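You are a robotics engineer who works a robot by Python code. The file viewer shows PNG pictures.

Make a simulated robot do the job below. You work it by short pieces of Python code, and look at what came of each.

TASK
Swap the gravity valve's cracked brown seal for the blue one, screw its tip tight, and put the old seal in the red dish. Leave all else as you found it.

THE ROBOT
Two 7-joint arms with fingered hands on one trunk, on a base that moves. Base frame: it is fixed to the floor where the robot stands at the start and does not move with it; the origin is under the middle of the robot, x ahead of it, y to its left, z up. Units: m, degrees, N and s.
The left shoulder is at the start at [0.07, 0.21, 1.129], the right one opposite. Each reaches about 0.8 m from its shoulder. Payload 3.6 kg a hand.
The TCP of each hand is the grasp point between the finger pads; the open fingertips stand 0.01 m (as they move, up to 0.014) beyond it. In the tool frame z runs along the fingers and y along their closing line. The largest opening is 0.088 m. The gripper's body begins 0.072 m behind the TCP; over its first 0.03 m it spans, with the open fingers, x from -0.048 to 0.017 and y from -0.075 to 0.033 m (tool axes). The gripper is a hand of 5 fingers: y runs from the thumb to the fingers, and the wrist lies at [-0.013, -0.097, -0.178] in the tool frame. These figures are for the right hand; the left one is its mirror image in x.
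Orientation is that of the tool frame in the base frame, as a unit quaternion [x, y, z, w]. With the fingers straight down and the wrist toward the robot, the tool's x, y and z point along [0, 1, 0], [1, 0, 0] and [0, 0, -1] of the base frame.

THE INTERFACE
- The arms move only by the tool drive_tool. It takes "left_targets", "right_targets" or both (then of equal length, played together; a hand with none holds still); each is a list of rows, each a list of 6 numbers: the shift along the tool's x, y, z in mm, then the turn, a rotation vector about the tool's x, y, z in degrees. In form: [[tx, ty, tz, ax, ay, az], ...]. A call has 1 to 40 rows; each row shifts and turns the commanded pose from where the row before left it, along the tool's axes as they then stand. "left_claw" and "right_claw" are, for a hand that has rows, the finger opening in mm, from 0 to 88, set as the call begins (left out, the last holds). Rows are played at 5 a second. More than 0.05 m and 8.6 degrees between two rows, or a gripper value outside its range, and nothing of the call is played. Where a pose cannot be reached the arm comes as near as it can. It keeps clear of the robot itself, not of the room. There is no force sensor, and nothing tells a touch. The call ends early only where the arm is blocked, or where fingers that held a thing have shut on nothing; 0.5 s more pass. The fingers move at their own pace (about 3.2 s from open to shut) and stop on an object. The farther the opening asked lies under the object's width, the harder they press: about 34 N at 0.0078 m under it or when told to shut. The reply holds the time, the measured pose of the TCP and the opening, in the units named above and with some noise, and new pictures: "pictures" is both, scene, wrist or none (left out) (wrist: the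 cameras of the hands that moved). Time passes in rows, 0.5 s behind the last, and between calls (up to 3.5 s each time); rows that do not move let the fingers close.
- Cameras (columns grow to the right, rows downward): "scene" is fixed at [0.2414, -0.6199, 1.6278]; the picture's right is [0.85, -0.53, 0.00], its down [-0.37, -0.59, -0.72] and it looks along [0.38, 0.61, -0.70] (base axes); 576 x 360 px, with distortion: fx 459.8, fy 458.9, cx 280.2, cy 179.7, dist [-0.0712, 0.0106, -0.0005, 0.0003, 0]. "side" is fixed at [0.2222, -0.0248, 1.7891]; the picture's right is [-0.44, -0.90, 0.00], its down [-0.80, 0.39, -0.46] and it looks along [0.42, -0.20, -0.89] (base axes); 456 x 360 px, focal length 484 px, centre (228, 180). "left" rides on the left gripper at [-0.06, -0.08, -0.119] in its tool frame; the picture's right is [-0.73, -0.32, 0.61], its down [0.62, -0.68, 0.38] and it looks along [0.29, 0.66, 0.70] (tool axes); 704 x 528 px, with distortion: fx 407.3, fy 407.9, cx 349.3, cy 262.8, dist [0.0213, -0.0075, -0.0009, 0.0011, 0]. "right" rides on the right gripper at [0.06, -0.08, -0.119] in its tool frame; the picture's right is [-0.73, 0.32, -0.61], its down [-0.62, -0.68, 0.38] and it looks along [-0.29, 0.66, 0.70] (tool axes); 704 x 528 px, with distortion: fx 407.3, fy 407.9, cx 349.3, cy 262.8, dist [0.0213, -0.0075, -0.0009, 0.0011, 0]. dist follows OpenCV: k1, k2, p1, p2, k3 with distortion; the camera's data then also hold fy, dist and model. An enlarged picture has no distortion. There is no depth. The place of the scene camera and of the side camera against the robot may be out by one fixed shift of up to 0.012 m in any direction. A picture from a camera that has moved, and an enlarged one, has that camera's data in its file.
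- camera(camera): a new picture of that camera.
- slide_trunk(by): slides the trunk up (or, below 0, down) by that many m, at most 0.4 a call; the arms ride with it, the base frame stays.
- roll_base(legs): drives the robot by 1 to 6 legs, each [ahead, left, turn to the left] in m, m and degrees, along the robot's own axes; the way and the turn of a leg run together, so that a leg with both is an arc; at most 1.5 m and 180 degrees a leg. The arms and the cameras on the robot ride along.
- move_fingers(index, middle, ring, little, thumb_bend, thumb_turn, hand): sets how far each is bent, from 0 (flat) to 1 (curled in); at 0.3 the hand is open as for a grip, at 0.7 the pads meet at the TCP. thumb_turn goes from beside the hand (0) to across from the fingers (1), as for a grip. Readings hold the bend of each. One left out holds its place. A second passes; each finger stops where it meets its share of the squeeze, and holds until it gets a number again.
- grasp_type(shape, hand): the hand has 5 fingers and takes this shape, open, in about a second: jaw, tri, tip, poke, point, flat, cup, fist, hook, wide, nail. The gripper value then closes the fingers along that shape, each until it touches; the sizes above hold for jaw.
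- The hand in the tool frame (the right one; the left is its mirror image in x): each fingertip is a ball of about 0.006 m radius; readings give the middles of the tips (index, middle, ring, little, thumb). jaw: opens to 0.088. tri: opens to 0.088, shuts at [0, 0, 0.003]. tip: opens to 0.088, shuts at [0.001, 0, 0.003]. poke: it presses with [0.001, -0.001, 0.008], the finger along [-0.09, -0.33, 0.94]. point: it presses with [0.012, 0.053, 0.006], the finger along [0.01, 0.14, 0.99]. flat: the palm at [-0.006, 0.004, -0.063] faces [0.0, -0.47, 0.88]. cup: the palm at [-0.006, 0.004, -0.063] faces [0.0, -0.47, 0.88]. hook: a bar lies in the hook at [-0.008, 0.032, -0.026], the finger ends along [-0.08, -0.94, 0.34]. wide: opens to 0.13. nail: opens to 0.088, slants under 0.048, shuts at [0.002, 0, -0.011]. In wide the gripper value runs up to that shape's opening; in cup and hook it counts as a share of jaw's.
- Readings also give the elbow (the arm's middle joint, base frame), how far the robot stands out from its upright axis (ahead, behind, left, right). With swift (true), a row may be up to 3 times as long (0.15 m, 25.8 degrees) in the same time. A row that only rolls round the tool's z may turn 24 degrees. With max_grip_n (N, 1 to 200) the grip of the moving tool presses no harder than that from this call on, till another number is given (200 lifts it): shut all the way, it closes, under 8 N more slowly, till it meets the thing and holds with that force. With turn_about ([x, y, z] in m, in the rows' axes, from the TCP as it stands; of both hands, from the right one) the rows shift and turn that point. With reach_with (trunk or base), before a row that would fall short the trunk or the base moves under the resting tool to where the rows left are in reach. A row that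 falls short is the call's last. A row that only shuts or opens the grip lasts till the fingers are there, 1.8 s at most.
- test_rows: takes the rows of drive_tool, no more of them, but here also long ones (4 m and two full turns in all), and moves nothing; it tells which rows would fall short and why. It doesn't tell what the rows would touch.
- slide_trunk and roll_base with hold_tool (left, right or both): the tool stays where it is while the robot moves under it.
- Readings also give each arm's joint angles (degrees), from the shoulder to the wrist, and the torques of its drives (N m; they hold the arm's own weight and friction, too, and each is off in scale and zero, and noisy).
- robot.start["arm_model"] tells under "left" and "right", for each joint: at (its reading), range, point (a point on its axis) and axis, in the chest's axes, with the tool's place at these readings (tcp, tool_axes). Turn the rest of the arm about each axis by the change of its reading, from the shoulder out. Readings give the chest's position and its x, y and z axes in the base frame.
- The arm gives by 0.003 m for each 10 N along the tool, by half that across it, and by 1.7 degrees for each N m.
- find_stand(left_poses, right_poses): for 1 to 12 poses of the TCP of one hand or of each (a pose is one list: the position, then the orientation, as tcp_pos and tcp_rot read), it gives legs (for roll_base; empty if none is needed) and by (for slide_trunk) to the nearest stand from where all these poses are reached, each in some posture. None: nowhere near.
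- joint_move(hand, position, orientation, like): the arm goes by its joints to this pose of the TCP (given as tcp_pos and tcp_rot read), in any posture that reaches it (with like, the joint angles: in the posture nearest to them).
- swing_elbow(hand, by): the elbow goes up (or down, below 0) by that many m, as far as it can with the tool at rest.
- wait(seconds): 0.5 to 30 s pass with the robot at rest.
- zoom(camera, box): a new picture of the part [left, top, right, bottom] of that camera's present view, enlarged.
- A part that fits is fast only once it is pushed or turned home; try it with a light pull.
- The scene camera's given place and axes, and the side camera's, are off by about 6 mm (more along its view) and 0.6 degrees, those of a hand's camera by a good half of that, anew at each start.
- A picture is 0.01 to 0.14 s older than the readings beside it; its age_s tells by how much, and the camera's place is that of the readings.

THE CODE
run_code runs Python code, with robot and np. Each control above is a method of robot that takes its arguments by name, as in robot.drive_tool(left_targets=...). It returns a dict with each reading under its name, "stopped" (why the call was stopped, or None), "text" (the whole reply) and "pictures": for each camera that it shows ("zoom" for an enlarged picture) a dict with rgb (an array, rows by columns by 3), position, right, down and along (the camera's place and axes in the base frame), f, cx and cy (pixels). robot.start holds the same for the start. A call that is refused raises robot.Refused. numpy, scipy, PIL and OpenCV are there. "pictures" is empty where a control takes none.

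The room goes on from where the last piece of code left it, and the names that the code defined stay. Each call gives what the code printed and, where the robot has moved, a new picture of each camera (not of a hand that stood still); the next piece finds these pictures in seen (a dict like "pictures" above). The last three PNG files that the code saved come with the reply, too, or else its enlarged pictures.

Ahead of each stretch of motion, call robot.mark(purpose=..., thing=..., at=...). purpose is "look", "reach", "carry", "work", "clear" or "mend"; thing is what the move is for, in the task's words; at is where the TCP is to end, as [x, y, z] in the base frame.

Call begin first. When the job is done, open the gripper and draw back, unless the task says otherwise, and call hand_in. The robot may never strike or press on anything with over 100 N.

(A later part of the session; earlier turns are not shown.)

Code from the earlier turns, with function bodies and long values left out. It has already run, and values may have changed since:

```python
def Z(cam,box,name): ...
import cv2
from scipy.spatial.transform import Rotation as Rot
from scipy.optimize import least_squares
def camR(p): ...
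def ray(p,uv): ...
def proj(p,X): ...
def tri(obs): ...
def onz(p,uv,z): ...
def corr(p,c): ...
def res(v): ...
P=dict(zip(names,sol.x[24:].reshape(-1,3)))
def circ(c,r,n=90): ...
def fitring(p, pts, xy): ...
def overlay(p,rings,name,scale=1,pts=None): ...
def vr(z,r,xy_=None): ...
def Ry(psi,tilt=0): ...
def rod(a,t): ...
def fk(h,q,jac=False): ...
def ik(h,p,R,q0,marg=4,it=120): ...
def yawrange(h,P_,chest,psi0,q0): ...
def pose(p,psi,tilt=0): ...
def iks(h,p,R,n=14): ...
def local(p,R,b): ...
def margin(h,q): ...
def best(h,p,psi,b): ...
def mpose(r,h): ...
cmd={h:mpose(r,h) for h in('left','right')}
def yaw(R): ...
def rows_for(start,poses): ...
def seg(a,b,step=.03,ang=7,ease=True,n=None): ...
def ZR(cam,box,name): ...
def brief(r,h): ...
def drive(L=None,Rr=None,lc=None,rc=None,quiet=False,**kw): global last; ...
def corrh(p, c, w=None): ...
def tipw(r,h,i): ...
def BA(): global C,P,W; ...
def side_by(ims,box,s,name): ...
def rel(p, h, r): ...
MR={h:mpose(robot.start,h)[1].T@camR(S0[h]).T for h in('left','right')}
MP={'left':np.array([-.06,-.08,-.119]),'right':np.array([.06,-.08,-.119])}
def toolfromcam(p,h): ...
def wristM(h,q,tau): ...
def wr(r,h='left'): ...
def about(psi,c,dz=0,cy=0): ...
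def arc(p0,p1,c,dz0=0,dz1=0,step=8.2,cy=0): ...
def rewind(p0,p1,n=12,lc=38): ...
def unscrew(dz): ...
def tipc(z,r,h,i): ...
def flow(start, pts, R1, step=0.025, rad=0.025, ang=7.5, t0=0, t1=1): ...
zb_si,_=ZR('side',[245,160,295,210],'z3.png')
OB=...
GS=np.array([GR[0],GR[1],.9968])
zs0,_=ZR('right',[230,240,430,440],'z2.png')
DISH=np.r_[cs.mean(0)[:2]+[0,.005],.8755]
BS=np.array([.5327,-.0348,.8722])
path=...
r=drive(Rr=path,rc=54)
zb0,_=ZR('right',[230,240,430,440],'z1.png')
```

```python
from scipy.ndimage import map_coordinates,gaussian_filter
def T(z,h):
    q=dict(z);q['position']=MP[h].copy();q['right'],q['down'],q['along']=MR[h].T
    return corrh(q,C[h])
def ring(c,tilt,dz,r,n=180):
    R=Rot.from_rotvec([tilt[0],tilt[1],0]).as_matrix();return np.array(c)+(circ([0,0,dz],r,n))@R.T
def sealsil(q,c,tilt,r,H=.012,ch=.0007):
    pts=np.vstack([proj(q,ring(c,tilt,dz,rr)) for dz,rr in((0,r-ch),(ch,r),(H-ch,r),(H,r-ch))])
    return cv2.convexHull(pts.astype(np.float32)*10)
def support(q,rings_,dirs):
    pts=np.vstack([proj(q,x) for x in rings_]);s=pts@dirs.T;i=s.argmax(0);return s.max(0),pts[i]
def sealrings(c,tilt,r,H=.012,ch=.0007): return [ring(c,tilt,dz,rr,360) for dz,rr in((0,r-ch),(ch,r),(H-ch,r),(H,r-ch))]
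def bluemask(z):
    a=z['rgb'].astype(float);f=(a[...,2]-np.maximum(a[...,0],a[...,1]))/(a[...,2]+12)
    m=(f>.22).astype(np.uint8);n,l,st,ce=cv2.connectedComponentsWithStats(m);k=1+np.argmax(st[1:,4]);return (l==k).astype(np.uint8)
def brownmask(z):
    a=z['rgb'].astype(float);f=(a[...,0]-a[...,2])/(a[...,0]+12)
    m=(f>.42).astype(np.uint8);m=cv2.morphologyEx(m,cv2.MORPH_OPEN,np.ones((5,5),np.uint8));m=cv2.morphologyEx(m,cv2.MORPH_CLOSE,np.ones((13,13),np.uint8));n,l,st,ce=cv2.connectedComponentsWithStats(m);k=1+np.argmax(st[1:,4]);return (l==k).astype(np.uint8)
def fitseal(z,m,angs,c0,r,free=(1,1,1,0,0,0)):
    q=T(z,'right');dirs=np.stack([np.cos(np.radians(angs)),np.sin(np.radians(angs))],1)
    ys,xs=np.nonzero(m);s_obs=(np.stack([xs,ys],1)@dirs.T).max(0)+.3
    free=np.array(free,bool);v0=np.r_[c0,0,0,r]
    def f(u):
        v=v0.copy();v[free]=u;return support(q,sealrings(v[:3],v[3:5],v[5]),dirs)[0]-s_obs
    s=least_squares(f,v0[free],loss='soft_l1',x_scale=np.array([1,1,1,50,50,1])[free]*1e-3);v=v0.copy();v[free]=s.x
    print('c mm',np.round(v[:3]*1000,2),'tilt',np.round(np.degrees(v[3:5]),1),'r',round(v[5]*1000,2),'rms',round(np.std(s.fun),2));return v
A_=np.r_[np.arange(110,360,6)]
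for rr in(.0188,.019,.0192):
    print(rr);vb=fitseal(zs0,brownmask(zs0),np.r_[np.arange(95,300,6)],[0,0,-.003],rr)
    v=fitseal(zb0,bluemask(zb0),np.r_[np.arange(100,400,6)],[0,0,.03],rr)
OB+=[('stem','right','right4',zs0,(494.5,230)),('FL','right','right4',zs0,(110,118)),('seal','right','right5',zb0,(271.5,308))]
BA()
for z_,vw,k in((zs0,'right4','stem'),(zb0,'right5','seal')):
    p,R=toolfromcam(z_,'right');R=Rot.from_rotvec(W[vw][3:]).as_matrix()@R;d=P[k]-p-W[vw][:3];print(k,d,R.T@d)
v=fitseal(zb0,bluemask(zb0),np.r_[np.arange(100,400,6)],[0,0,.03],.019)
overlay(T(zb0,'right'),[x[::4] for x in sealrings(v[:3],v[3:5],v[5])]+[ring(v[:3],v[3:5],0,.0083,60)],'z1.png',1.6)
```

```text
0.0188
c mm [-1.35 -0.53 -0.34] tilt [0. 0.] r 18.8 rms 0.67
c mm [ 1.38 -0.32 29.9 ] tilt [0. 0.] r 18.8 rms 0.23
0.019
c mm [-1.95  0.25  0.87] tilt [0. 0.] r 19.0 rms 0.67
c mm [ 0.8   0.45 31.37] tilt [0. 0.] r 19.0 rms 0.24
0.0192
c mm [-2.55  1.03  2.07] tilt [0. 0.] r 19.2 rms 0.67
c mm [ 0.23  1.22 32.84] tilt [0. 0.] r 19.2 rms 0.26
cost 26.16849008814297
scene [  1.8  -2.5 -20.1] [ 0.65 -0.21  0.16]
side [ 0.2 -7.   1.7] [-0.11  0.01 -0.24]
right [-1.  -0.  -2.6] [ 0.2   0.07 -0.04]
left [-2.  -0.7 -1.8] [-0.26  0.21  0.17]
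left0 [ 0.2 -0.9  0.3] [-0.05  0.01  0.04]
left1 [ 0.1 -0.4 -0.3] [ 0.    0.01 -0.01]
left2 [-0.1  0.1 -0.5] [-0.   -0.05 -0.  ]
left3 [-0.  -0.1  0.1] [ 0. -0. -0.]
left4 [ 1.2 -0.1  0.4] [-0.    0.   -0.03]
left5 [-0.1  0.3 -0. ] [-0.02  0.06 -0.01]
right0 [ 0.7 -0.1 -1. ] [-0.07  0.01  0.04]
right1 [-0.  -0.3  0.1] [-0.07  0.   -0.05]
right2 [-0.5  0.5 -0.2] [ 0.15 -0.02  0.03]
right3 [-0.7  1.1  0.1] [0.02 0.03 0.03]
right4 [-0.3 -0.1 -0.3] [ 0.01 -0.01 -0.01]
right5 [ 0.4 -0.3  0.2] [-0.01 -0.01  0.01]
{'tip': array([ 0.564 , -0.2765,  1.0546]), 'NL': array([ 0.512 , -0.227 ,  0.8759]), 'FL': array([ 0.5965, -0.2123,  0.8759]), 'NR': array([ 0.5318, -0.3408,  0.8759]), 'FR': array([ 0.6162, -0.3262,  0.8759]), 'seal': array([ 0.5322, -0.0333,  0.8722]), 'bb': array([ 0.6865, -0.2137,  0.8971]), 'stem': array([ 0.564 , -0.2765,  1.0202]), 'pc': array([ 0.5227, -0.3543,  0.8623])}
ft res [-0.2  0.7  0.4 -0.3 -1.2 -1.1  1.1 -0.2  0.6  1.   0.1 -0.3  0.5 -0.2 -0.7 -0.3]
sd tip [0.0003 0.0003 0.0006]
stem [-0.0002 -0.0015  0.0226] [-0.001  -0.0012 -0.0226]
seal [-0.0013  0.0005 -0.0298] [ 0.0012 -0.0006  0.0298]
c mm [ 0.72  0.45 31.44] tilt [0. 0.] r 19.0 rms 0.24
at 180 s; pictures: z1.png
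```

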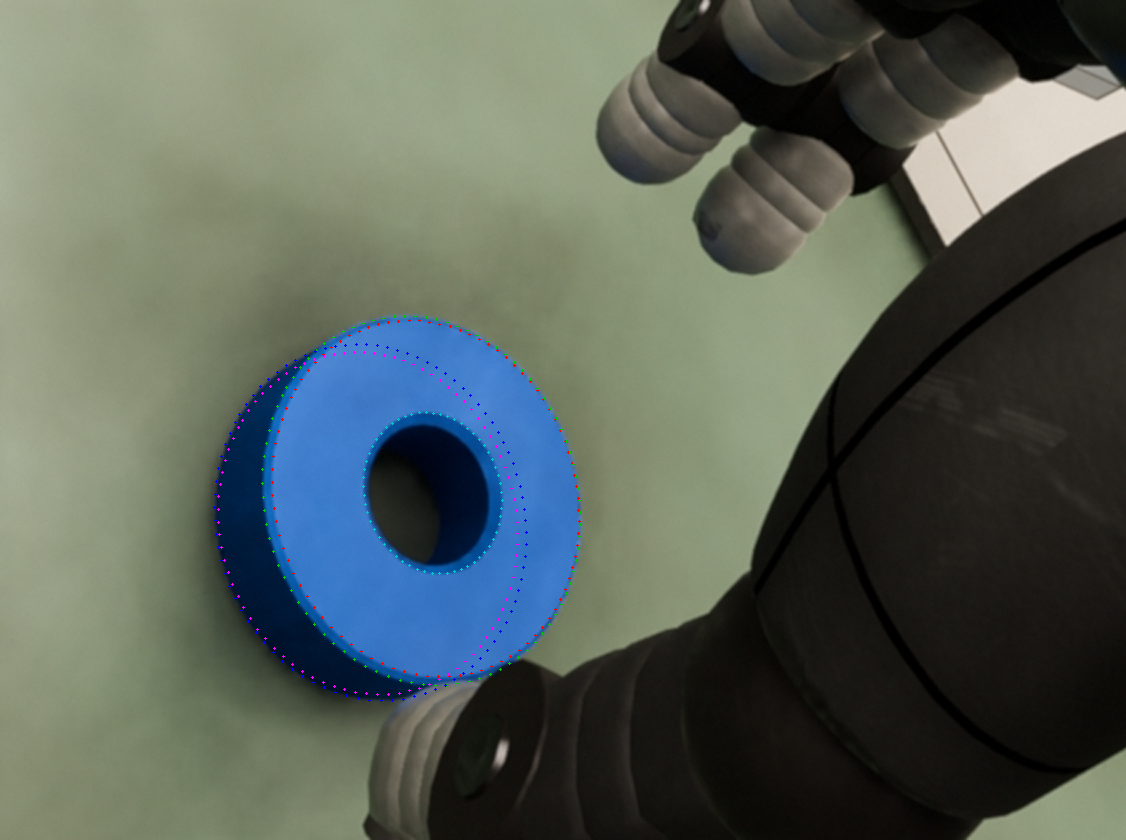

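```python
BS=cmd['right'][0]+Ry(40)@np.array([.0015,.0006,.0308])
robot.mark(purpose='reach',thing="blue seal",at=BS.tolist())
r=drive(Rr=seg(cmd['right'],(BS,Ry(40)),n=5));wr(r,'right')
zb1,_=ZR('right',[230,240,430,440],'z1.png')
v1=fitseal(zb1,bluemask(zb1),np.r_[np.arange(100,350,6)],[0,0,0],.0188)
r=drive(Rr=[cmd['right']],rc=0,max_grip_n=10);wr(r,'right')
zb2,_=ZR('right',[230,240,430,440],'z2.png')
v2=fitseal(zb2,bluemask(zb2),np.r_[np.arange(150,350,5)],[0,0,0],.0188)
```

```text
t 181.2 stopped None right [ 0.5308 -0.0332  0.8728] yaw 39.9 zax [ 0.  0. -1.] open 0.0547 err mm [-1.4  0.1  1.4]
   q [48.3, -3.7, -92.0, 69.3, 17.5, -54.6, 60.5] tau [10.04, -4.1, 4.3, 3.7, -0.33, 0.33, 0.07] chest [0.1101, -0.2653, 1.3374]
   bend [0.45, 0.46, 0.95, 0.96, 0.45, 0.99] tips [[0.0089, 0.0329, 0.0035], [-0.0076, 0.0333, 0.0039], [-0.0215, -0.0058, -0.0473], [-0.0298, -0.0067, -0.0519], [-0.0003, -0.033, 0.003]]
   M [-0.5581  0.0927  0.0178] Fx 0.5 Tz 0.07
c mm [-0.74 -0.06 -0.48] tilt [0. 0.] r 18.8 rms 0.66
t 183.3 stopped None right [ 0.5309 -0.0332  0.8728] yaw 39.9 zax [ 0.  0. -1.] open 0.0298 err mm [-1.3  0.1  1.4]
   q [48.3, -3.7, -92.0, 69.3, 17.5, -54.6, 60.5] tau [10.51, -4.61, 4.31, 3.5, -0.29, 0.32, 0.03] chest [0.1101, -0.2653, 1.3374]
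   bend [0.58, 0.58, 0.99, 1.0, 0.55, 1.0] tips [[0.0072, 0.018, 0.0051], [-0.0071, 0.0187, 0.0025], [-0.021, -0.0064, -0.0508], [-0.0296, -0.0059, -0.0566], [0.0004, -0.0249, 0.002]]
   M [-0.4857  0.0922 -0.0319] Fx 0.5 Tz 0.02
c mm [-0.46 -3.63 -0.23] tilt [0. 0.] r 18.8 rms 0.83
at 183 s; pictures: scene, right, side, z1.png, z2.png
```

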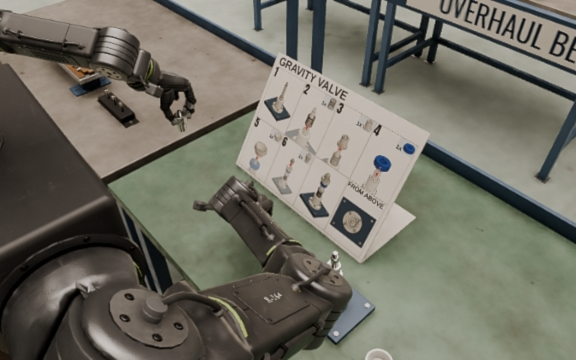

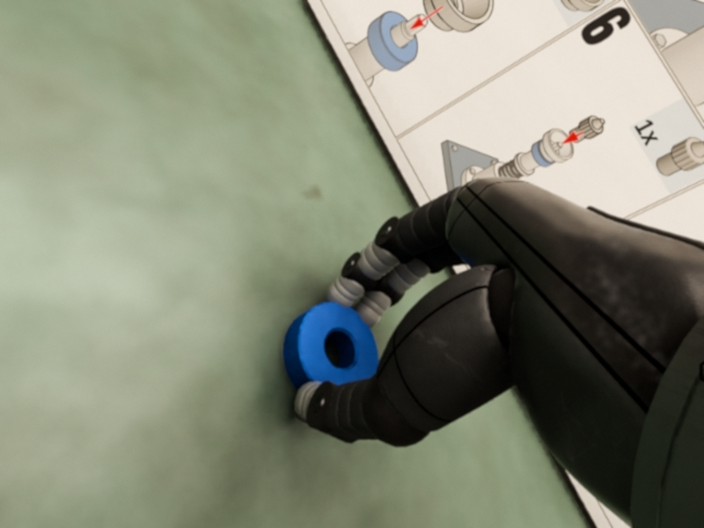

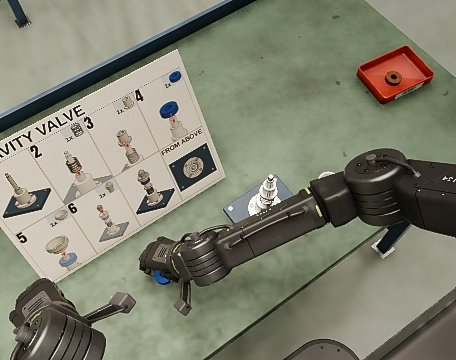

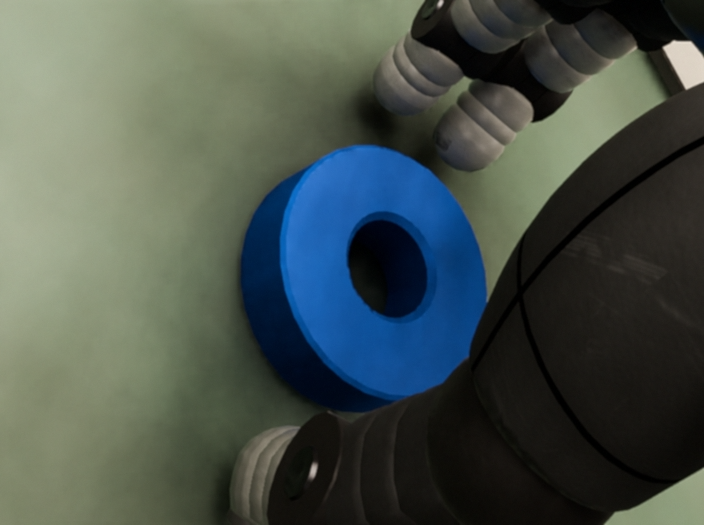

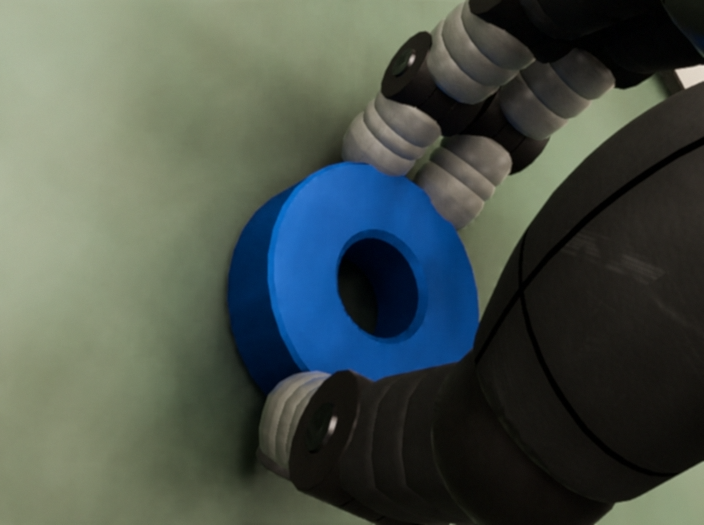

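```python
GB=GS+Ry(40)@np.array([-.0007,.0028,0])
robot.mark(purpose='carry',thing="blue seal",at=GB.tolist())
path=flow(cmd['right'],[[BS[0],BS[1],.96],[.548,-.14,1.068],[GB[0],GB[1],1.068],GB+[0,0,.042]],Ry(40),step=.035,rad=[.04,.04,.018])
r=drive(Rr=path);wr(r,'right');rB3=r
zb3,_=ZR('right',[230,240,430,440],'z1.png')
v3=fitseal(zb3,bluemask(zb3),np.r_[np.arange(150,350,5)],[0,0,0],.0188)
zb3b,_=ZR('right',[20,280,320,528],'z2.png')
zb3s,_=ZR('side',[245,150,295,200],'z3.png')
```

```text
t 187.2 stopped None right [ 0.5656 -0.2754  1.0409] yaw 39.9 zax [ 0.  0. -1.] open 0.0292 err mm [-1.2  0.8  2.1]
   q [72.7, 46.4, -94.5, 123.6, 39.6, -59.4, 57.6] tau [9.95, 0.98, 5.74, 2.07, -0.34, 0.29, 0.05] chest [0.1114, -0.2677, 1.3376]
   bend [0.59, 0.58, 1.0, 1.0, 0.55, 1.0] tips [[0.0066, 0.0179, 0.0027], [-0.0079, 0.0187, 0.0028], [-0.0201, -0.0029, -0.0544], [-0.0318, -0.0034, -0.06], [-0.0004, -0.0246, 0.0023]]
   M [-0.5138  0.0439  0.0295] Fx 0.2 Tz 0.05
c mm [-1.3  -2.83  0.39] tilt [0. 0.] r 18.8 rms 0.78
at 187 s; pictures: scene, right, side, z1.png, z2.png, z3.png
```

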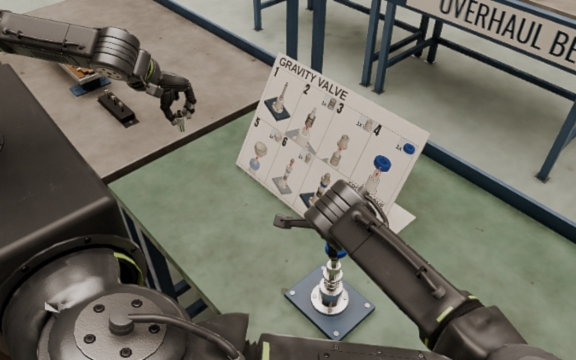

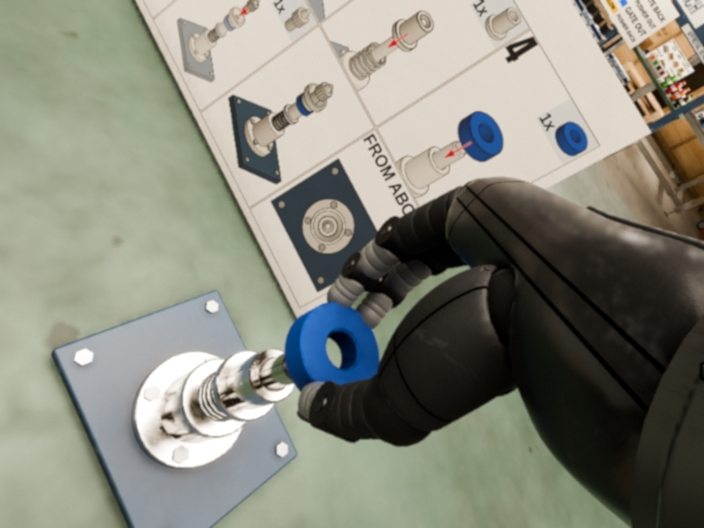

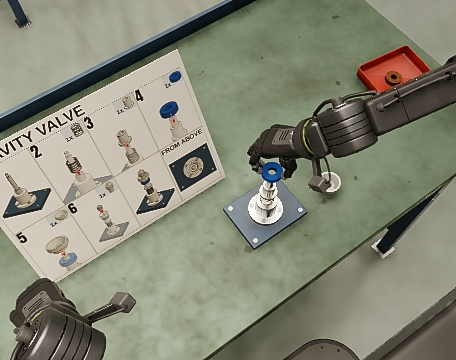

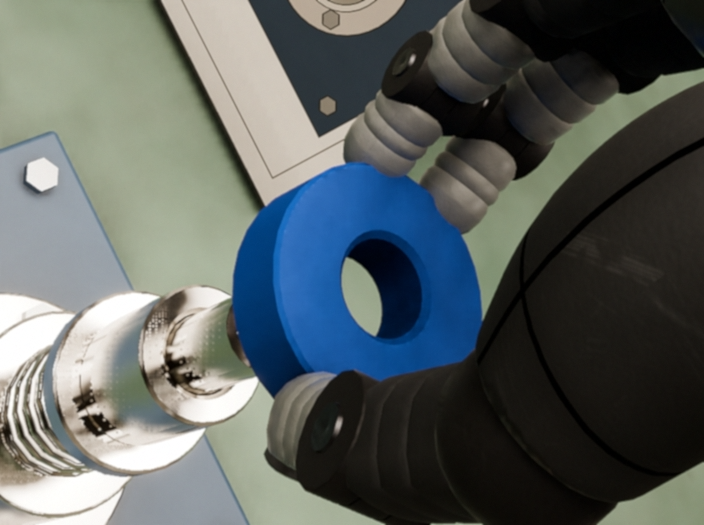

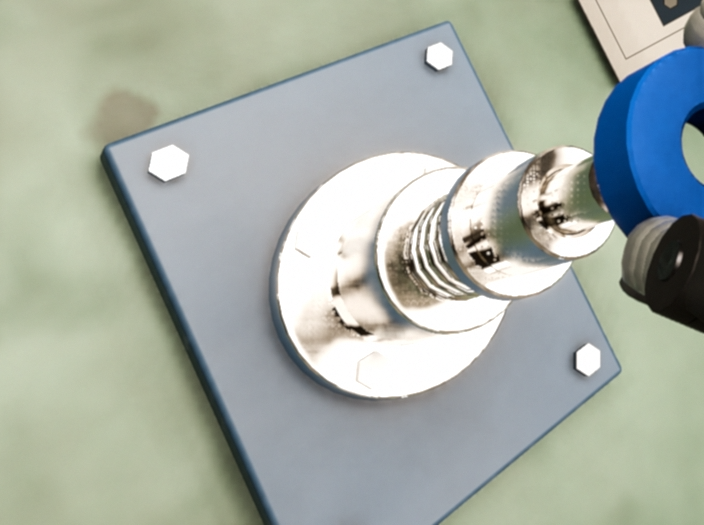

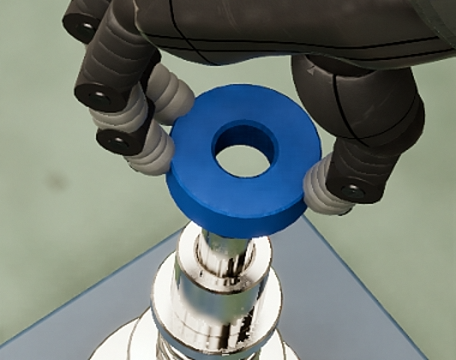

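```python
zb3c,_=ZR('scene',[310,230,360,280],'z3.png')
P['b3']=P['stem']+[0,0,.02]
OB+=[('b3','right','right6',zb3,(386,287)),('b3','side',None,zb3s,(245.5,147)),('FL','right','right6',zb3,(41.5,174.5)),('bb','right','right6',zb3,(328,105)),('NL','right','right6',zb3b,(169,162)),('FR','right','right6',zb3b,(588,359))]
BA()
print('seal-stem',(P['b3']-P['stem'])*1000)
def wrings(c,r=.0188): return [circ(c,r-.0007),circ(c-[0,0,.0113],r),circ(c,.0083,50),circ(c-[0,0,.0113],.0074,50)]
overlay(corrh(zb3,C['right'],W['right6']),wrings(P['b3']),'z1.png',1.6)
overlay(corrh(zb3s,C['side']),wrings(P['b3']),'z2.png',2.2)
overlay(corrh(zb3c,C['scene']),wrings(P['b3']),'z3.png',2)
```

```text
cost 27.162749579079758
scene [  1.8  -2.3 -20.2] [ 0.65 -0.21  0.17]
side [ 0.2 -7.   1.7] [-0.1   0.01 -0.23]
right [-0.9  0.  -2.6] [ 0.22  0.06 -0.04]
left [-2.  -0.7 -1.8] [-0.25  0.21  0.17]
left0 [ 0.2 -0.9  0.3] [-0.06  0.    0.04]
left1 [ 0.1 -0.5 -0.3] [ 0.    0.01 -0.02]
left2 [-0.   0.  -0.5] [ 0.   -0.06 -0.01]
left3 [-0.  -0.1  0.1] [ 0. -0. -0.]
left4 [ 1.2 -0.2  0.4] [-0.    0.   -0.03]
left5 [-0.1  0.3 -0. ] [-0.01  0.06 -0.  ]
right0 [ 0.6 -0.2 -1. ] [-0.08  0.    0.02]
right1 [-0.  -0.4  0.1] [-0.08 -0.01 -0.07]
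right2 [-0.5  0.4 -0.1] [ 0.13 -0.03  0.02]
right3 [-0.7  1.   0.1] [0.02 0.03 0.02]
right4 [-0.3 -0.2 -0.3] [ 0.   -0.01 -0.01]
right5 [ 0.4 -0.3  0.3] [-0.01 -0.01  0.01]
right6 [-0.1  0.5 -0.1] [0.05 0.03 0.07]
{'tip': array([ 0.564 , -0.2765,  1.0546]), 'NL': array([ 0.5121, -0.227 ,  0.8759]), 'FL': array([ 0.5965, -0.2124,  0.8759]), 'NR': array([ 0.5318, -0.3409,  0.8759]), 'FR': array([ 0.6162, -0.3263,  0.8759]), 'seal': array([ 0.5322, -0.0333,  0.8722]), 'bb': array([ 0.6865, -0.2138,  0.8972]), 'stem': array([ 0.564 , -0.2765,  1.0203]), 'pc': array([ 0.5227, -0.3543,  0.8623]), 'b3': array([ 0.5649, -0.2781,  1.04  ])}
ft res [-0.2  0.8  0.4 -0.3 -1.2 -1.1  1.1 -0.2  0.6  1.   0.1 -0.2  0.5 -0.2 -0.6 -0.3]
sd tip [0.0003 0.0003 0.0006]
seal-stem [ 0.9309 -1.6394 19.7305]
at 187 s; pictures: z1.png, z2.png, z3.png
```

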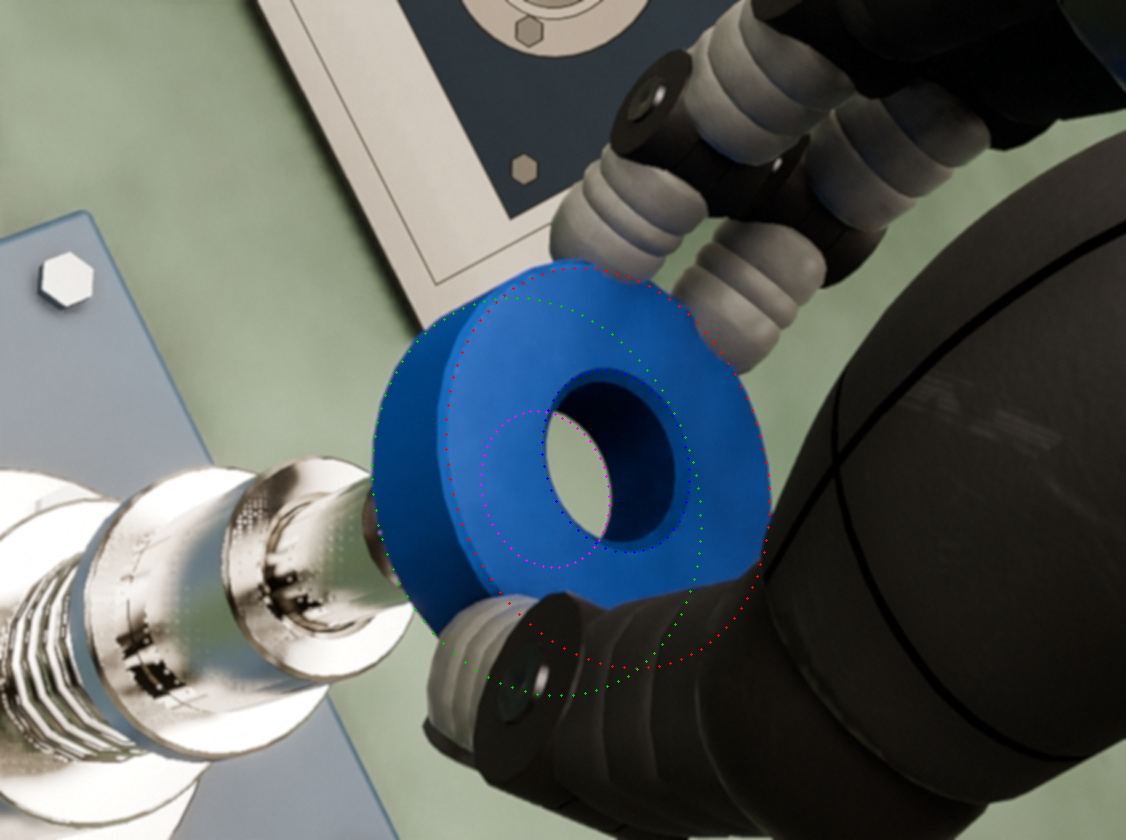

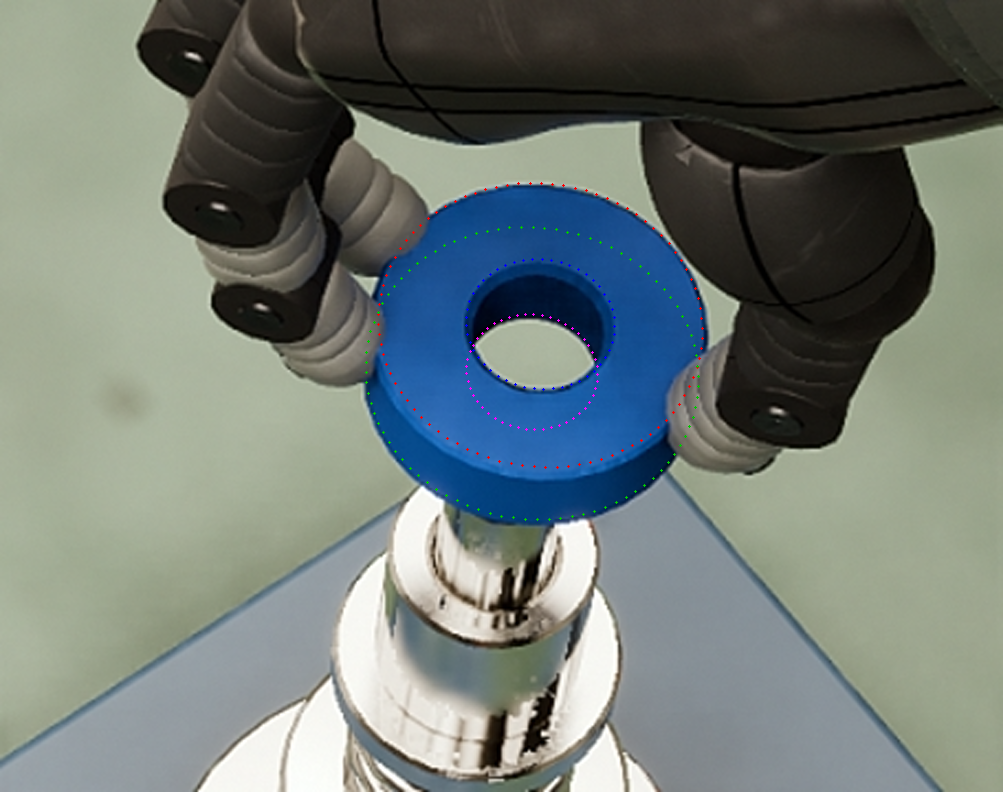

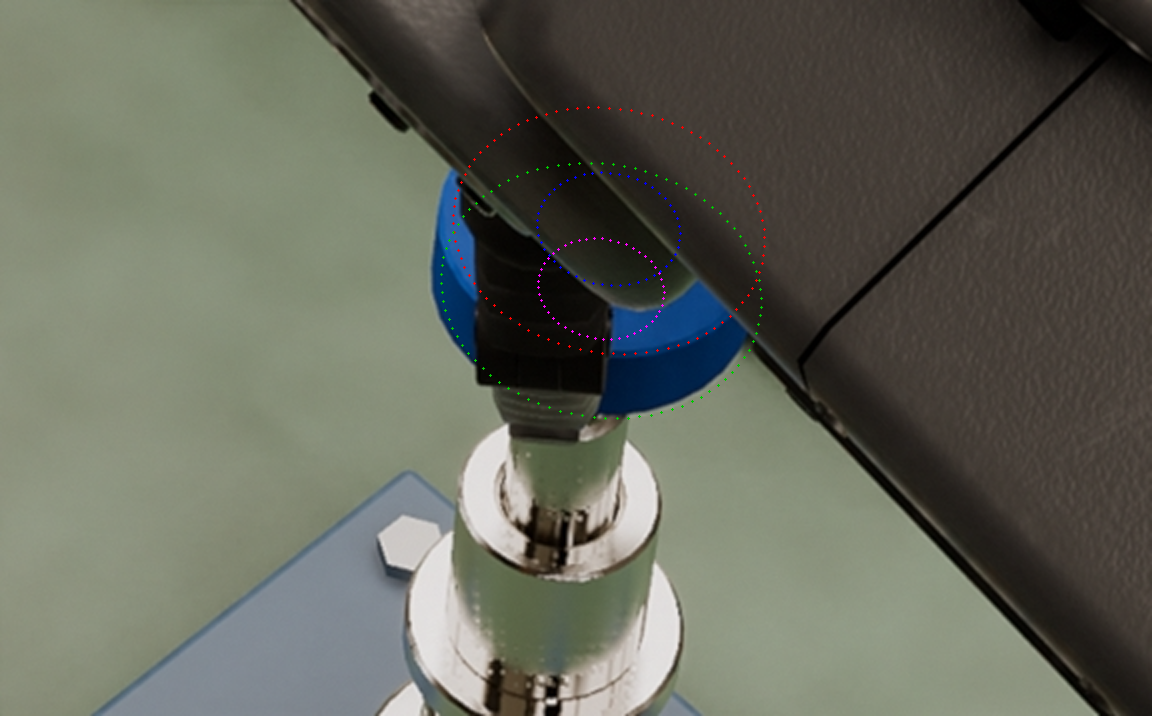

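```python
uv=proj(corrh(zb3c,C['scene']),P['b3'])[0]+[-4.5,-2]
OB+=[('b3','scene',None,zb3c,tuple(uv))]
import io,contextlib
def BAq():
    with contextlib.redirect_stdout(io.StringIO()) as f: BA()
    print(f.getvalue().splitlines()[0])
BAq();d=(P['b3']-P['stem']);print('seal-stem',d*1000)
assert np.linalg.norm(d[:2])<.0025
GB[:2]-=d[:2]
z_now=cmd['right'][0][2];top_now=P['b3'][2]
# bottom of the seal 2.5 mm over the stem's shoulder (1.0087)
z_a=z_now-(top_now-.012-1.0115)
pa=(np.r_[GB[:2],z_now-.003],Ry(40))
r=drive(Rr=[pa]+seg(pa,(np.r_[GB[:2],z_a],Ry(40)),n=4));wr(r,'right')
zb4,_=ZR('right',[230,240,430,440],'z1.png')
zb4s,_=ZR('side',[245,155,295,205],'z2.png')
zb4c,_=ZR('scene',[310,235,360,285],'z3.png')
cc=np.r_[P['stem'][:2],1.0235]
overlay(corrh(zb4s,C['side']),wrings(cc),'z2.png',2.2)
overlay(corrh(zb4c,C['scene']),wrings(cc),'z3.png',2)
```

```text
cost 28.492942516401335
seal-stem [ 0.0979 -1.302  20.8387]
t 188.5 stopped None right [ 0.5661 -0.2752  1.0244] yaw 39.9 zax [ 0.  0. -1.] open 0.0292 err mm [-0.6 -0.3  3.2]
   q [70.5, 45.9, -95.1, 122.1, 37.0, -58.1, 58.0] tau [9.83, 1.58, 5.43, 1.87, -0.37, 0.38, 0.04] chest [0.1114, -0.2677, 1.3376]
   bend [0.59, 0.58, 1.0, 1.0, 0.55, 1.0] tips [[0.0066, 0.0179, 0.0027], [-0.0079, 0.0187, 0.0028], [-0.0201, -0.0029, -0.0544], [-0.0318, -0.0034, -0.06], [-0.0004, -0.0246, 0.0023]]
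   M [-0.592   0.0864 -0.0151] Fx 0.5 Tz 0.03
at 189 s; pictures: scene, right, side, z1.png, z2.png, z3.png
```

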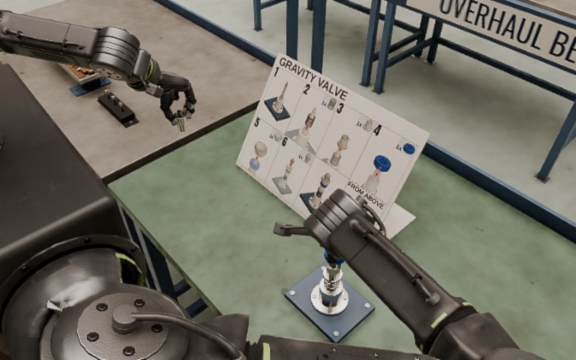

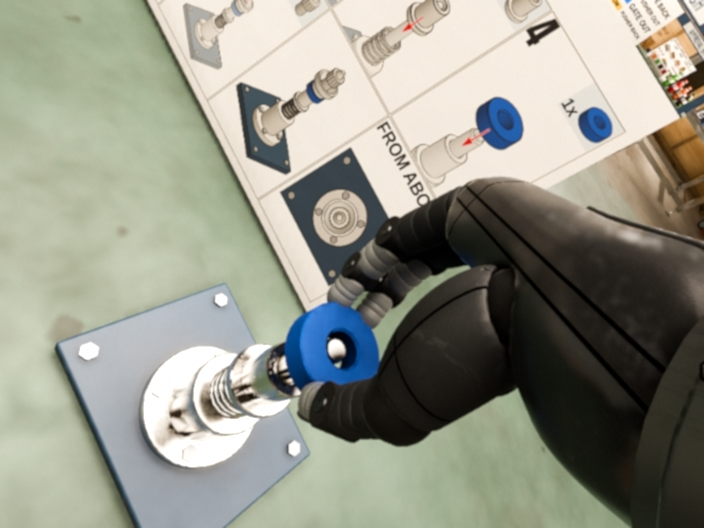

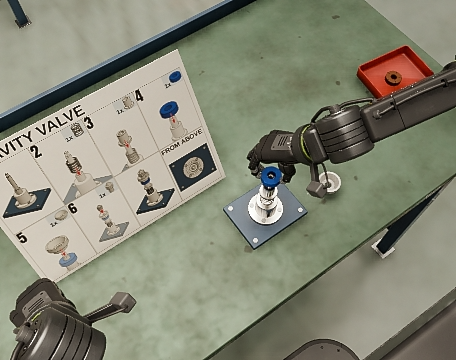

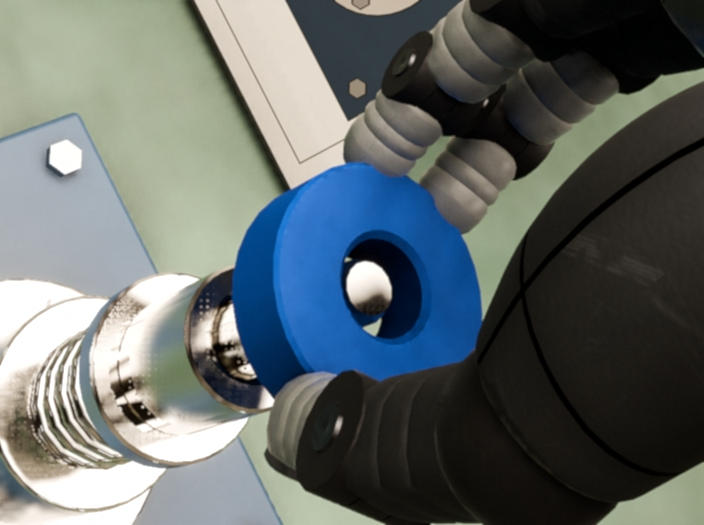

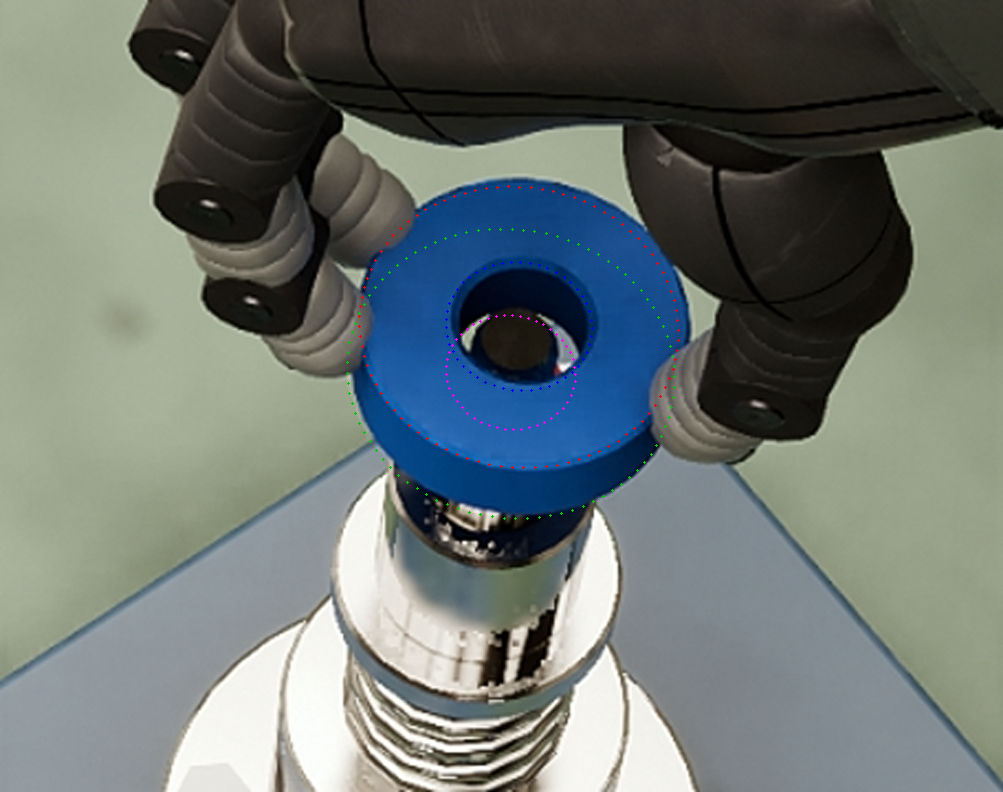

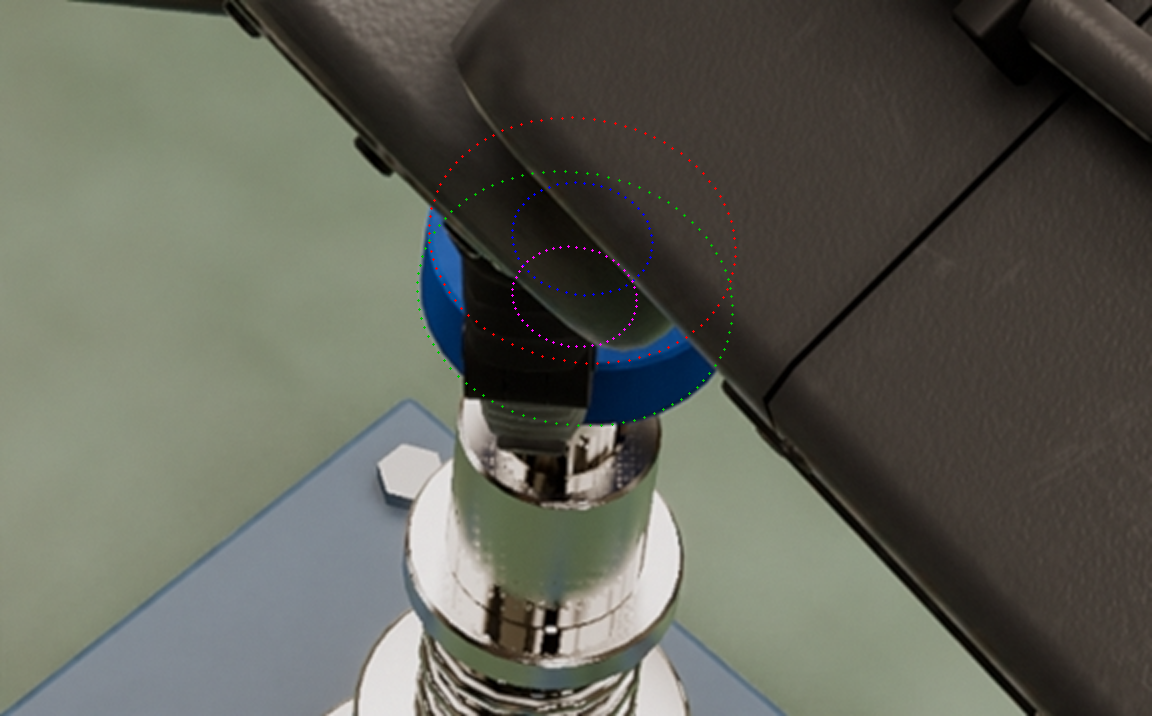

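```python
GB[:2]+=[-.00025,.00045]
pa=(np.r_[GB[:2],z_a-.0008],Ry(40))
r=drive(Rr=[pa]+seg(pa,(np.r_[GB[:2],z_a-.008],Ry(40)),n=4,ease=False));wr(r,'right')
zb5,_=ZR('right',[230,240,430,440],'z1.png')
v5=fitseal(zb5,bluemask(zb5),np.r_[np.arange(150,350,5)],[0,0,0],.0188)
M=wristM('right',r['right_joint angles'],r['right_joint torques'])
if np.linalg.norm(v5[:3]-v3[:3])<.0015 and abs(M[0]+.55)<.35:
    r=drive(Rr=seg(cmd['right'],(np.r_[GB[:2],z_a-.0245],Ry(40)),n=5));wr(r,'right')
zb6,_=ZR('right',[230,240,430,440],'z2.png')
zb6s,_=ZR('side',[245,160,295,210],'z3.png')
side_by([zb_si['rgb'],zb6s['rgb']],(100,50,360,330),2.4,'z3.png')
```

```text
t 189.9 stopped None right [ 0.5659 -0.2735  1.0163] yaw 39.9 zax [ 0.  0. -1.] open 0.0292 err mm [-0.5  1.   3.1]
   q [69.5, 45.5, -95.3, 121.1, 35.8, -57.4, 58.1] tau [9.93, 1.55, 5.54, 1.7, -0.37, 0.38, 0.0] chest [0.1112, -0.2677, 1.3376]
   bend [0.59, 0.58, 1.0, 1.0, 0.55, 1.0] tips [[0.0066, 0.0179, 0.0027], [-0.0079, 0.0187, 0.0028], [-0.0201, -0.0029, -0.0544], [-0.0318, -0.0034, -0.06], [-0.0004, -0.0246, 0.0023]]
   M [-0.5736  0.0723 -0.0545] Fx 0.4 Tz -0.02
c mm [  3.37 -11.46 -10.24] tilt [0. 0.] r 18.8 rms 3.72
at 190 s; pictures: scene, right, side, z1.png, z2.png, z3.png
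```

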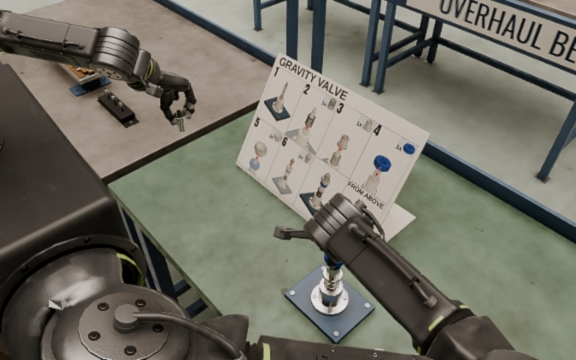

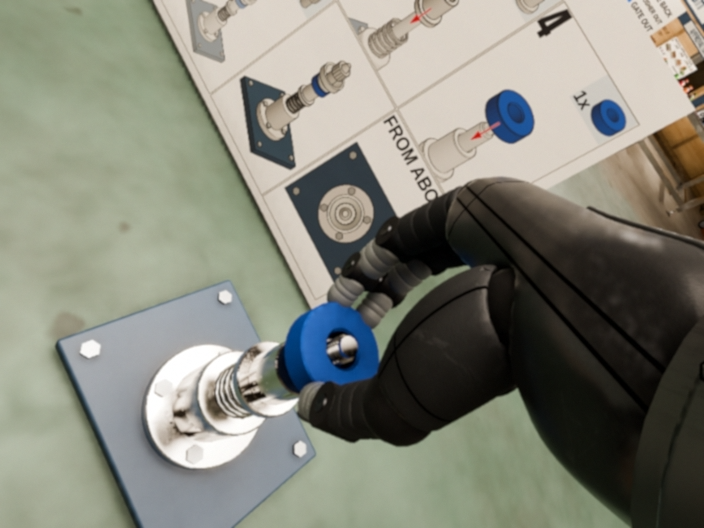

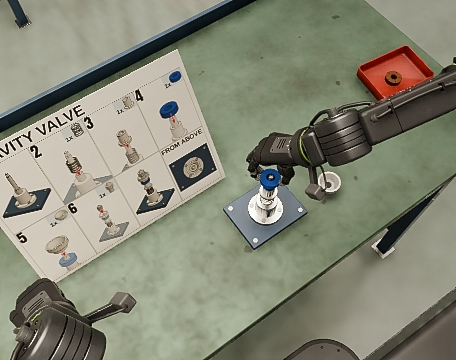

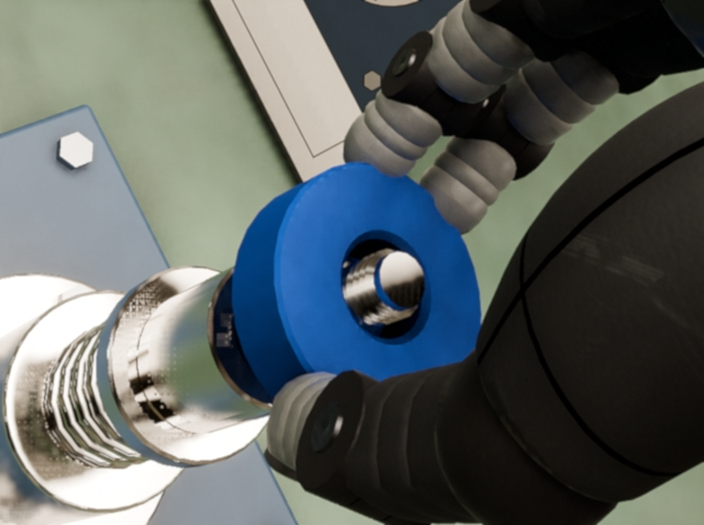

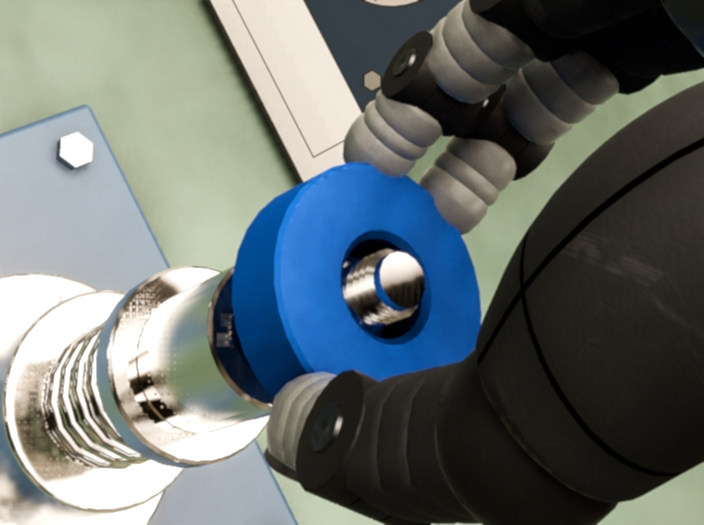

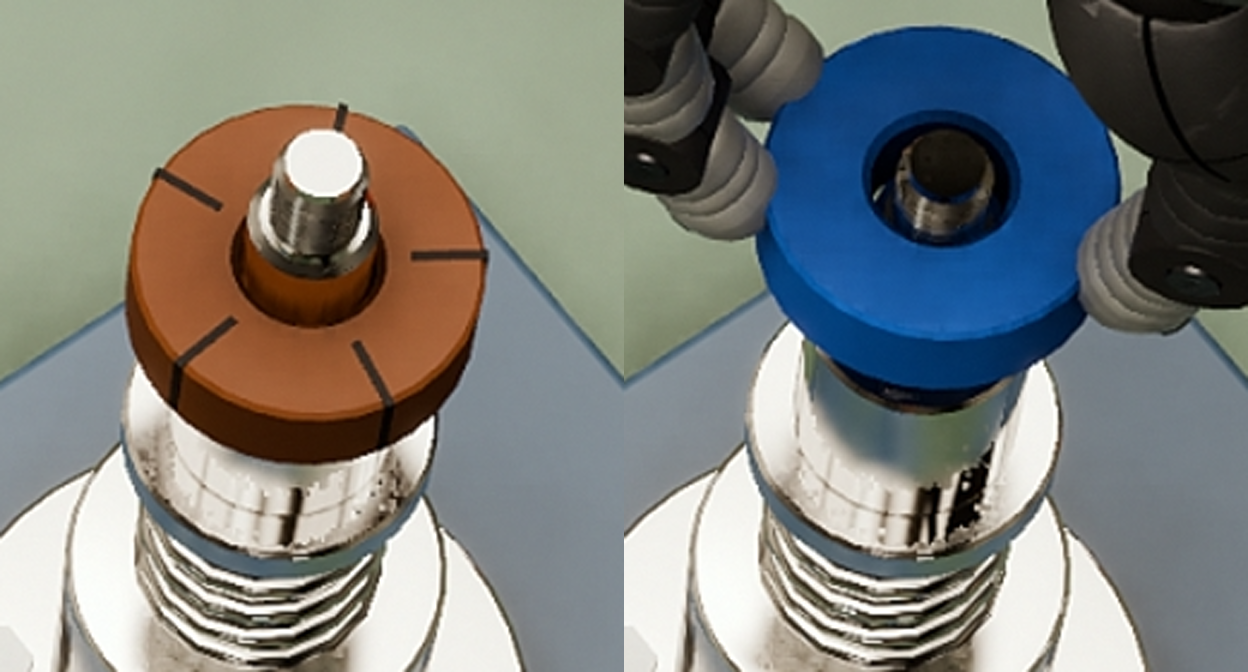

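```python
r=drive(Rr=seg(cmd['right'],(np.r_[GB[:2],z_a-.0253],Ry(40)),n=5));wr(r,'right')
zb6,_=ZR('right',[230,240,430,440],'z2.png')
zb6s,_=ZR('side',[245,160,295,210],'z3.png')
side_by([zb_si['rgb'],zb6s['rgb']],(100,50,360,330),2.4,'z3.png')
```

```text
t 191.8 stopped None right [ 0.5659 -0.2736  0.9984] yaw 39.9 zax [ 0.  0. -1.] open 0.0297 err mm [-0.5  0.9  2.5]
   q [67.1, 44.7, -95.8, 119.3, 33.1, -56.1, 58.5] tau [8.72, 0.27, 4.69, 2.2, -0.14, 0.36, 0.09] chest [0.111, -0.2679, 1.3376]
   bend [0.59, 0.58, 1.0, 1.0, 0.57, 1.0] tips [[0.0066, 0.0179, 0.0027], [-0.0079, 0.0187, 0.0028], [-0.0201, -0.0029, -0.0544], [-0.0318, -0.0034, -0.06], [-0.0004, -0.0246, 0.0023]]
   M [-0.3835  0.2037 -0.0408] Fx 1.1 Tz 0.07
at 192 s; pictures: scene, right, side, z2.png, z3.png
```

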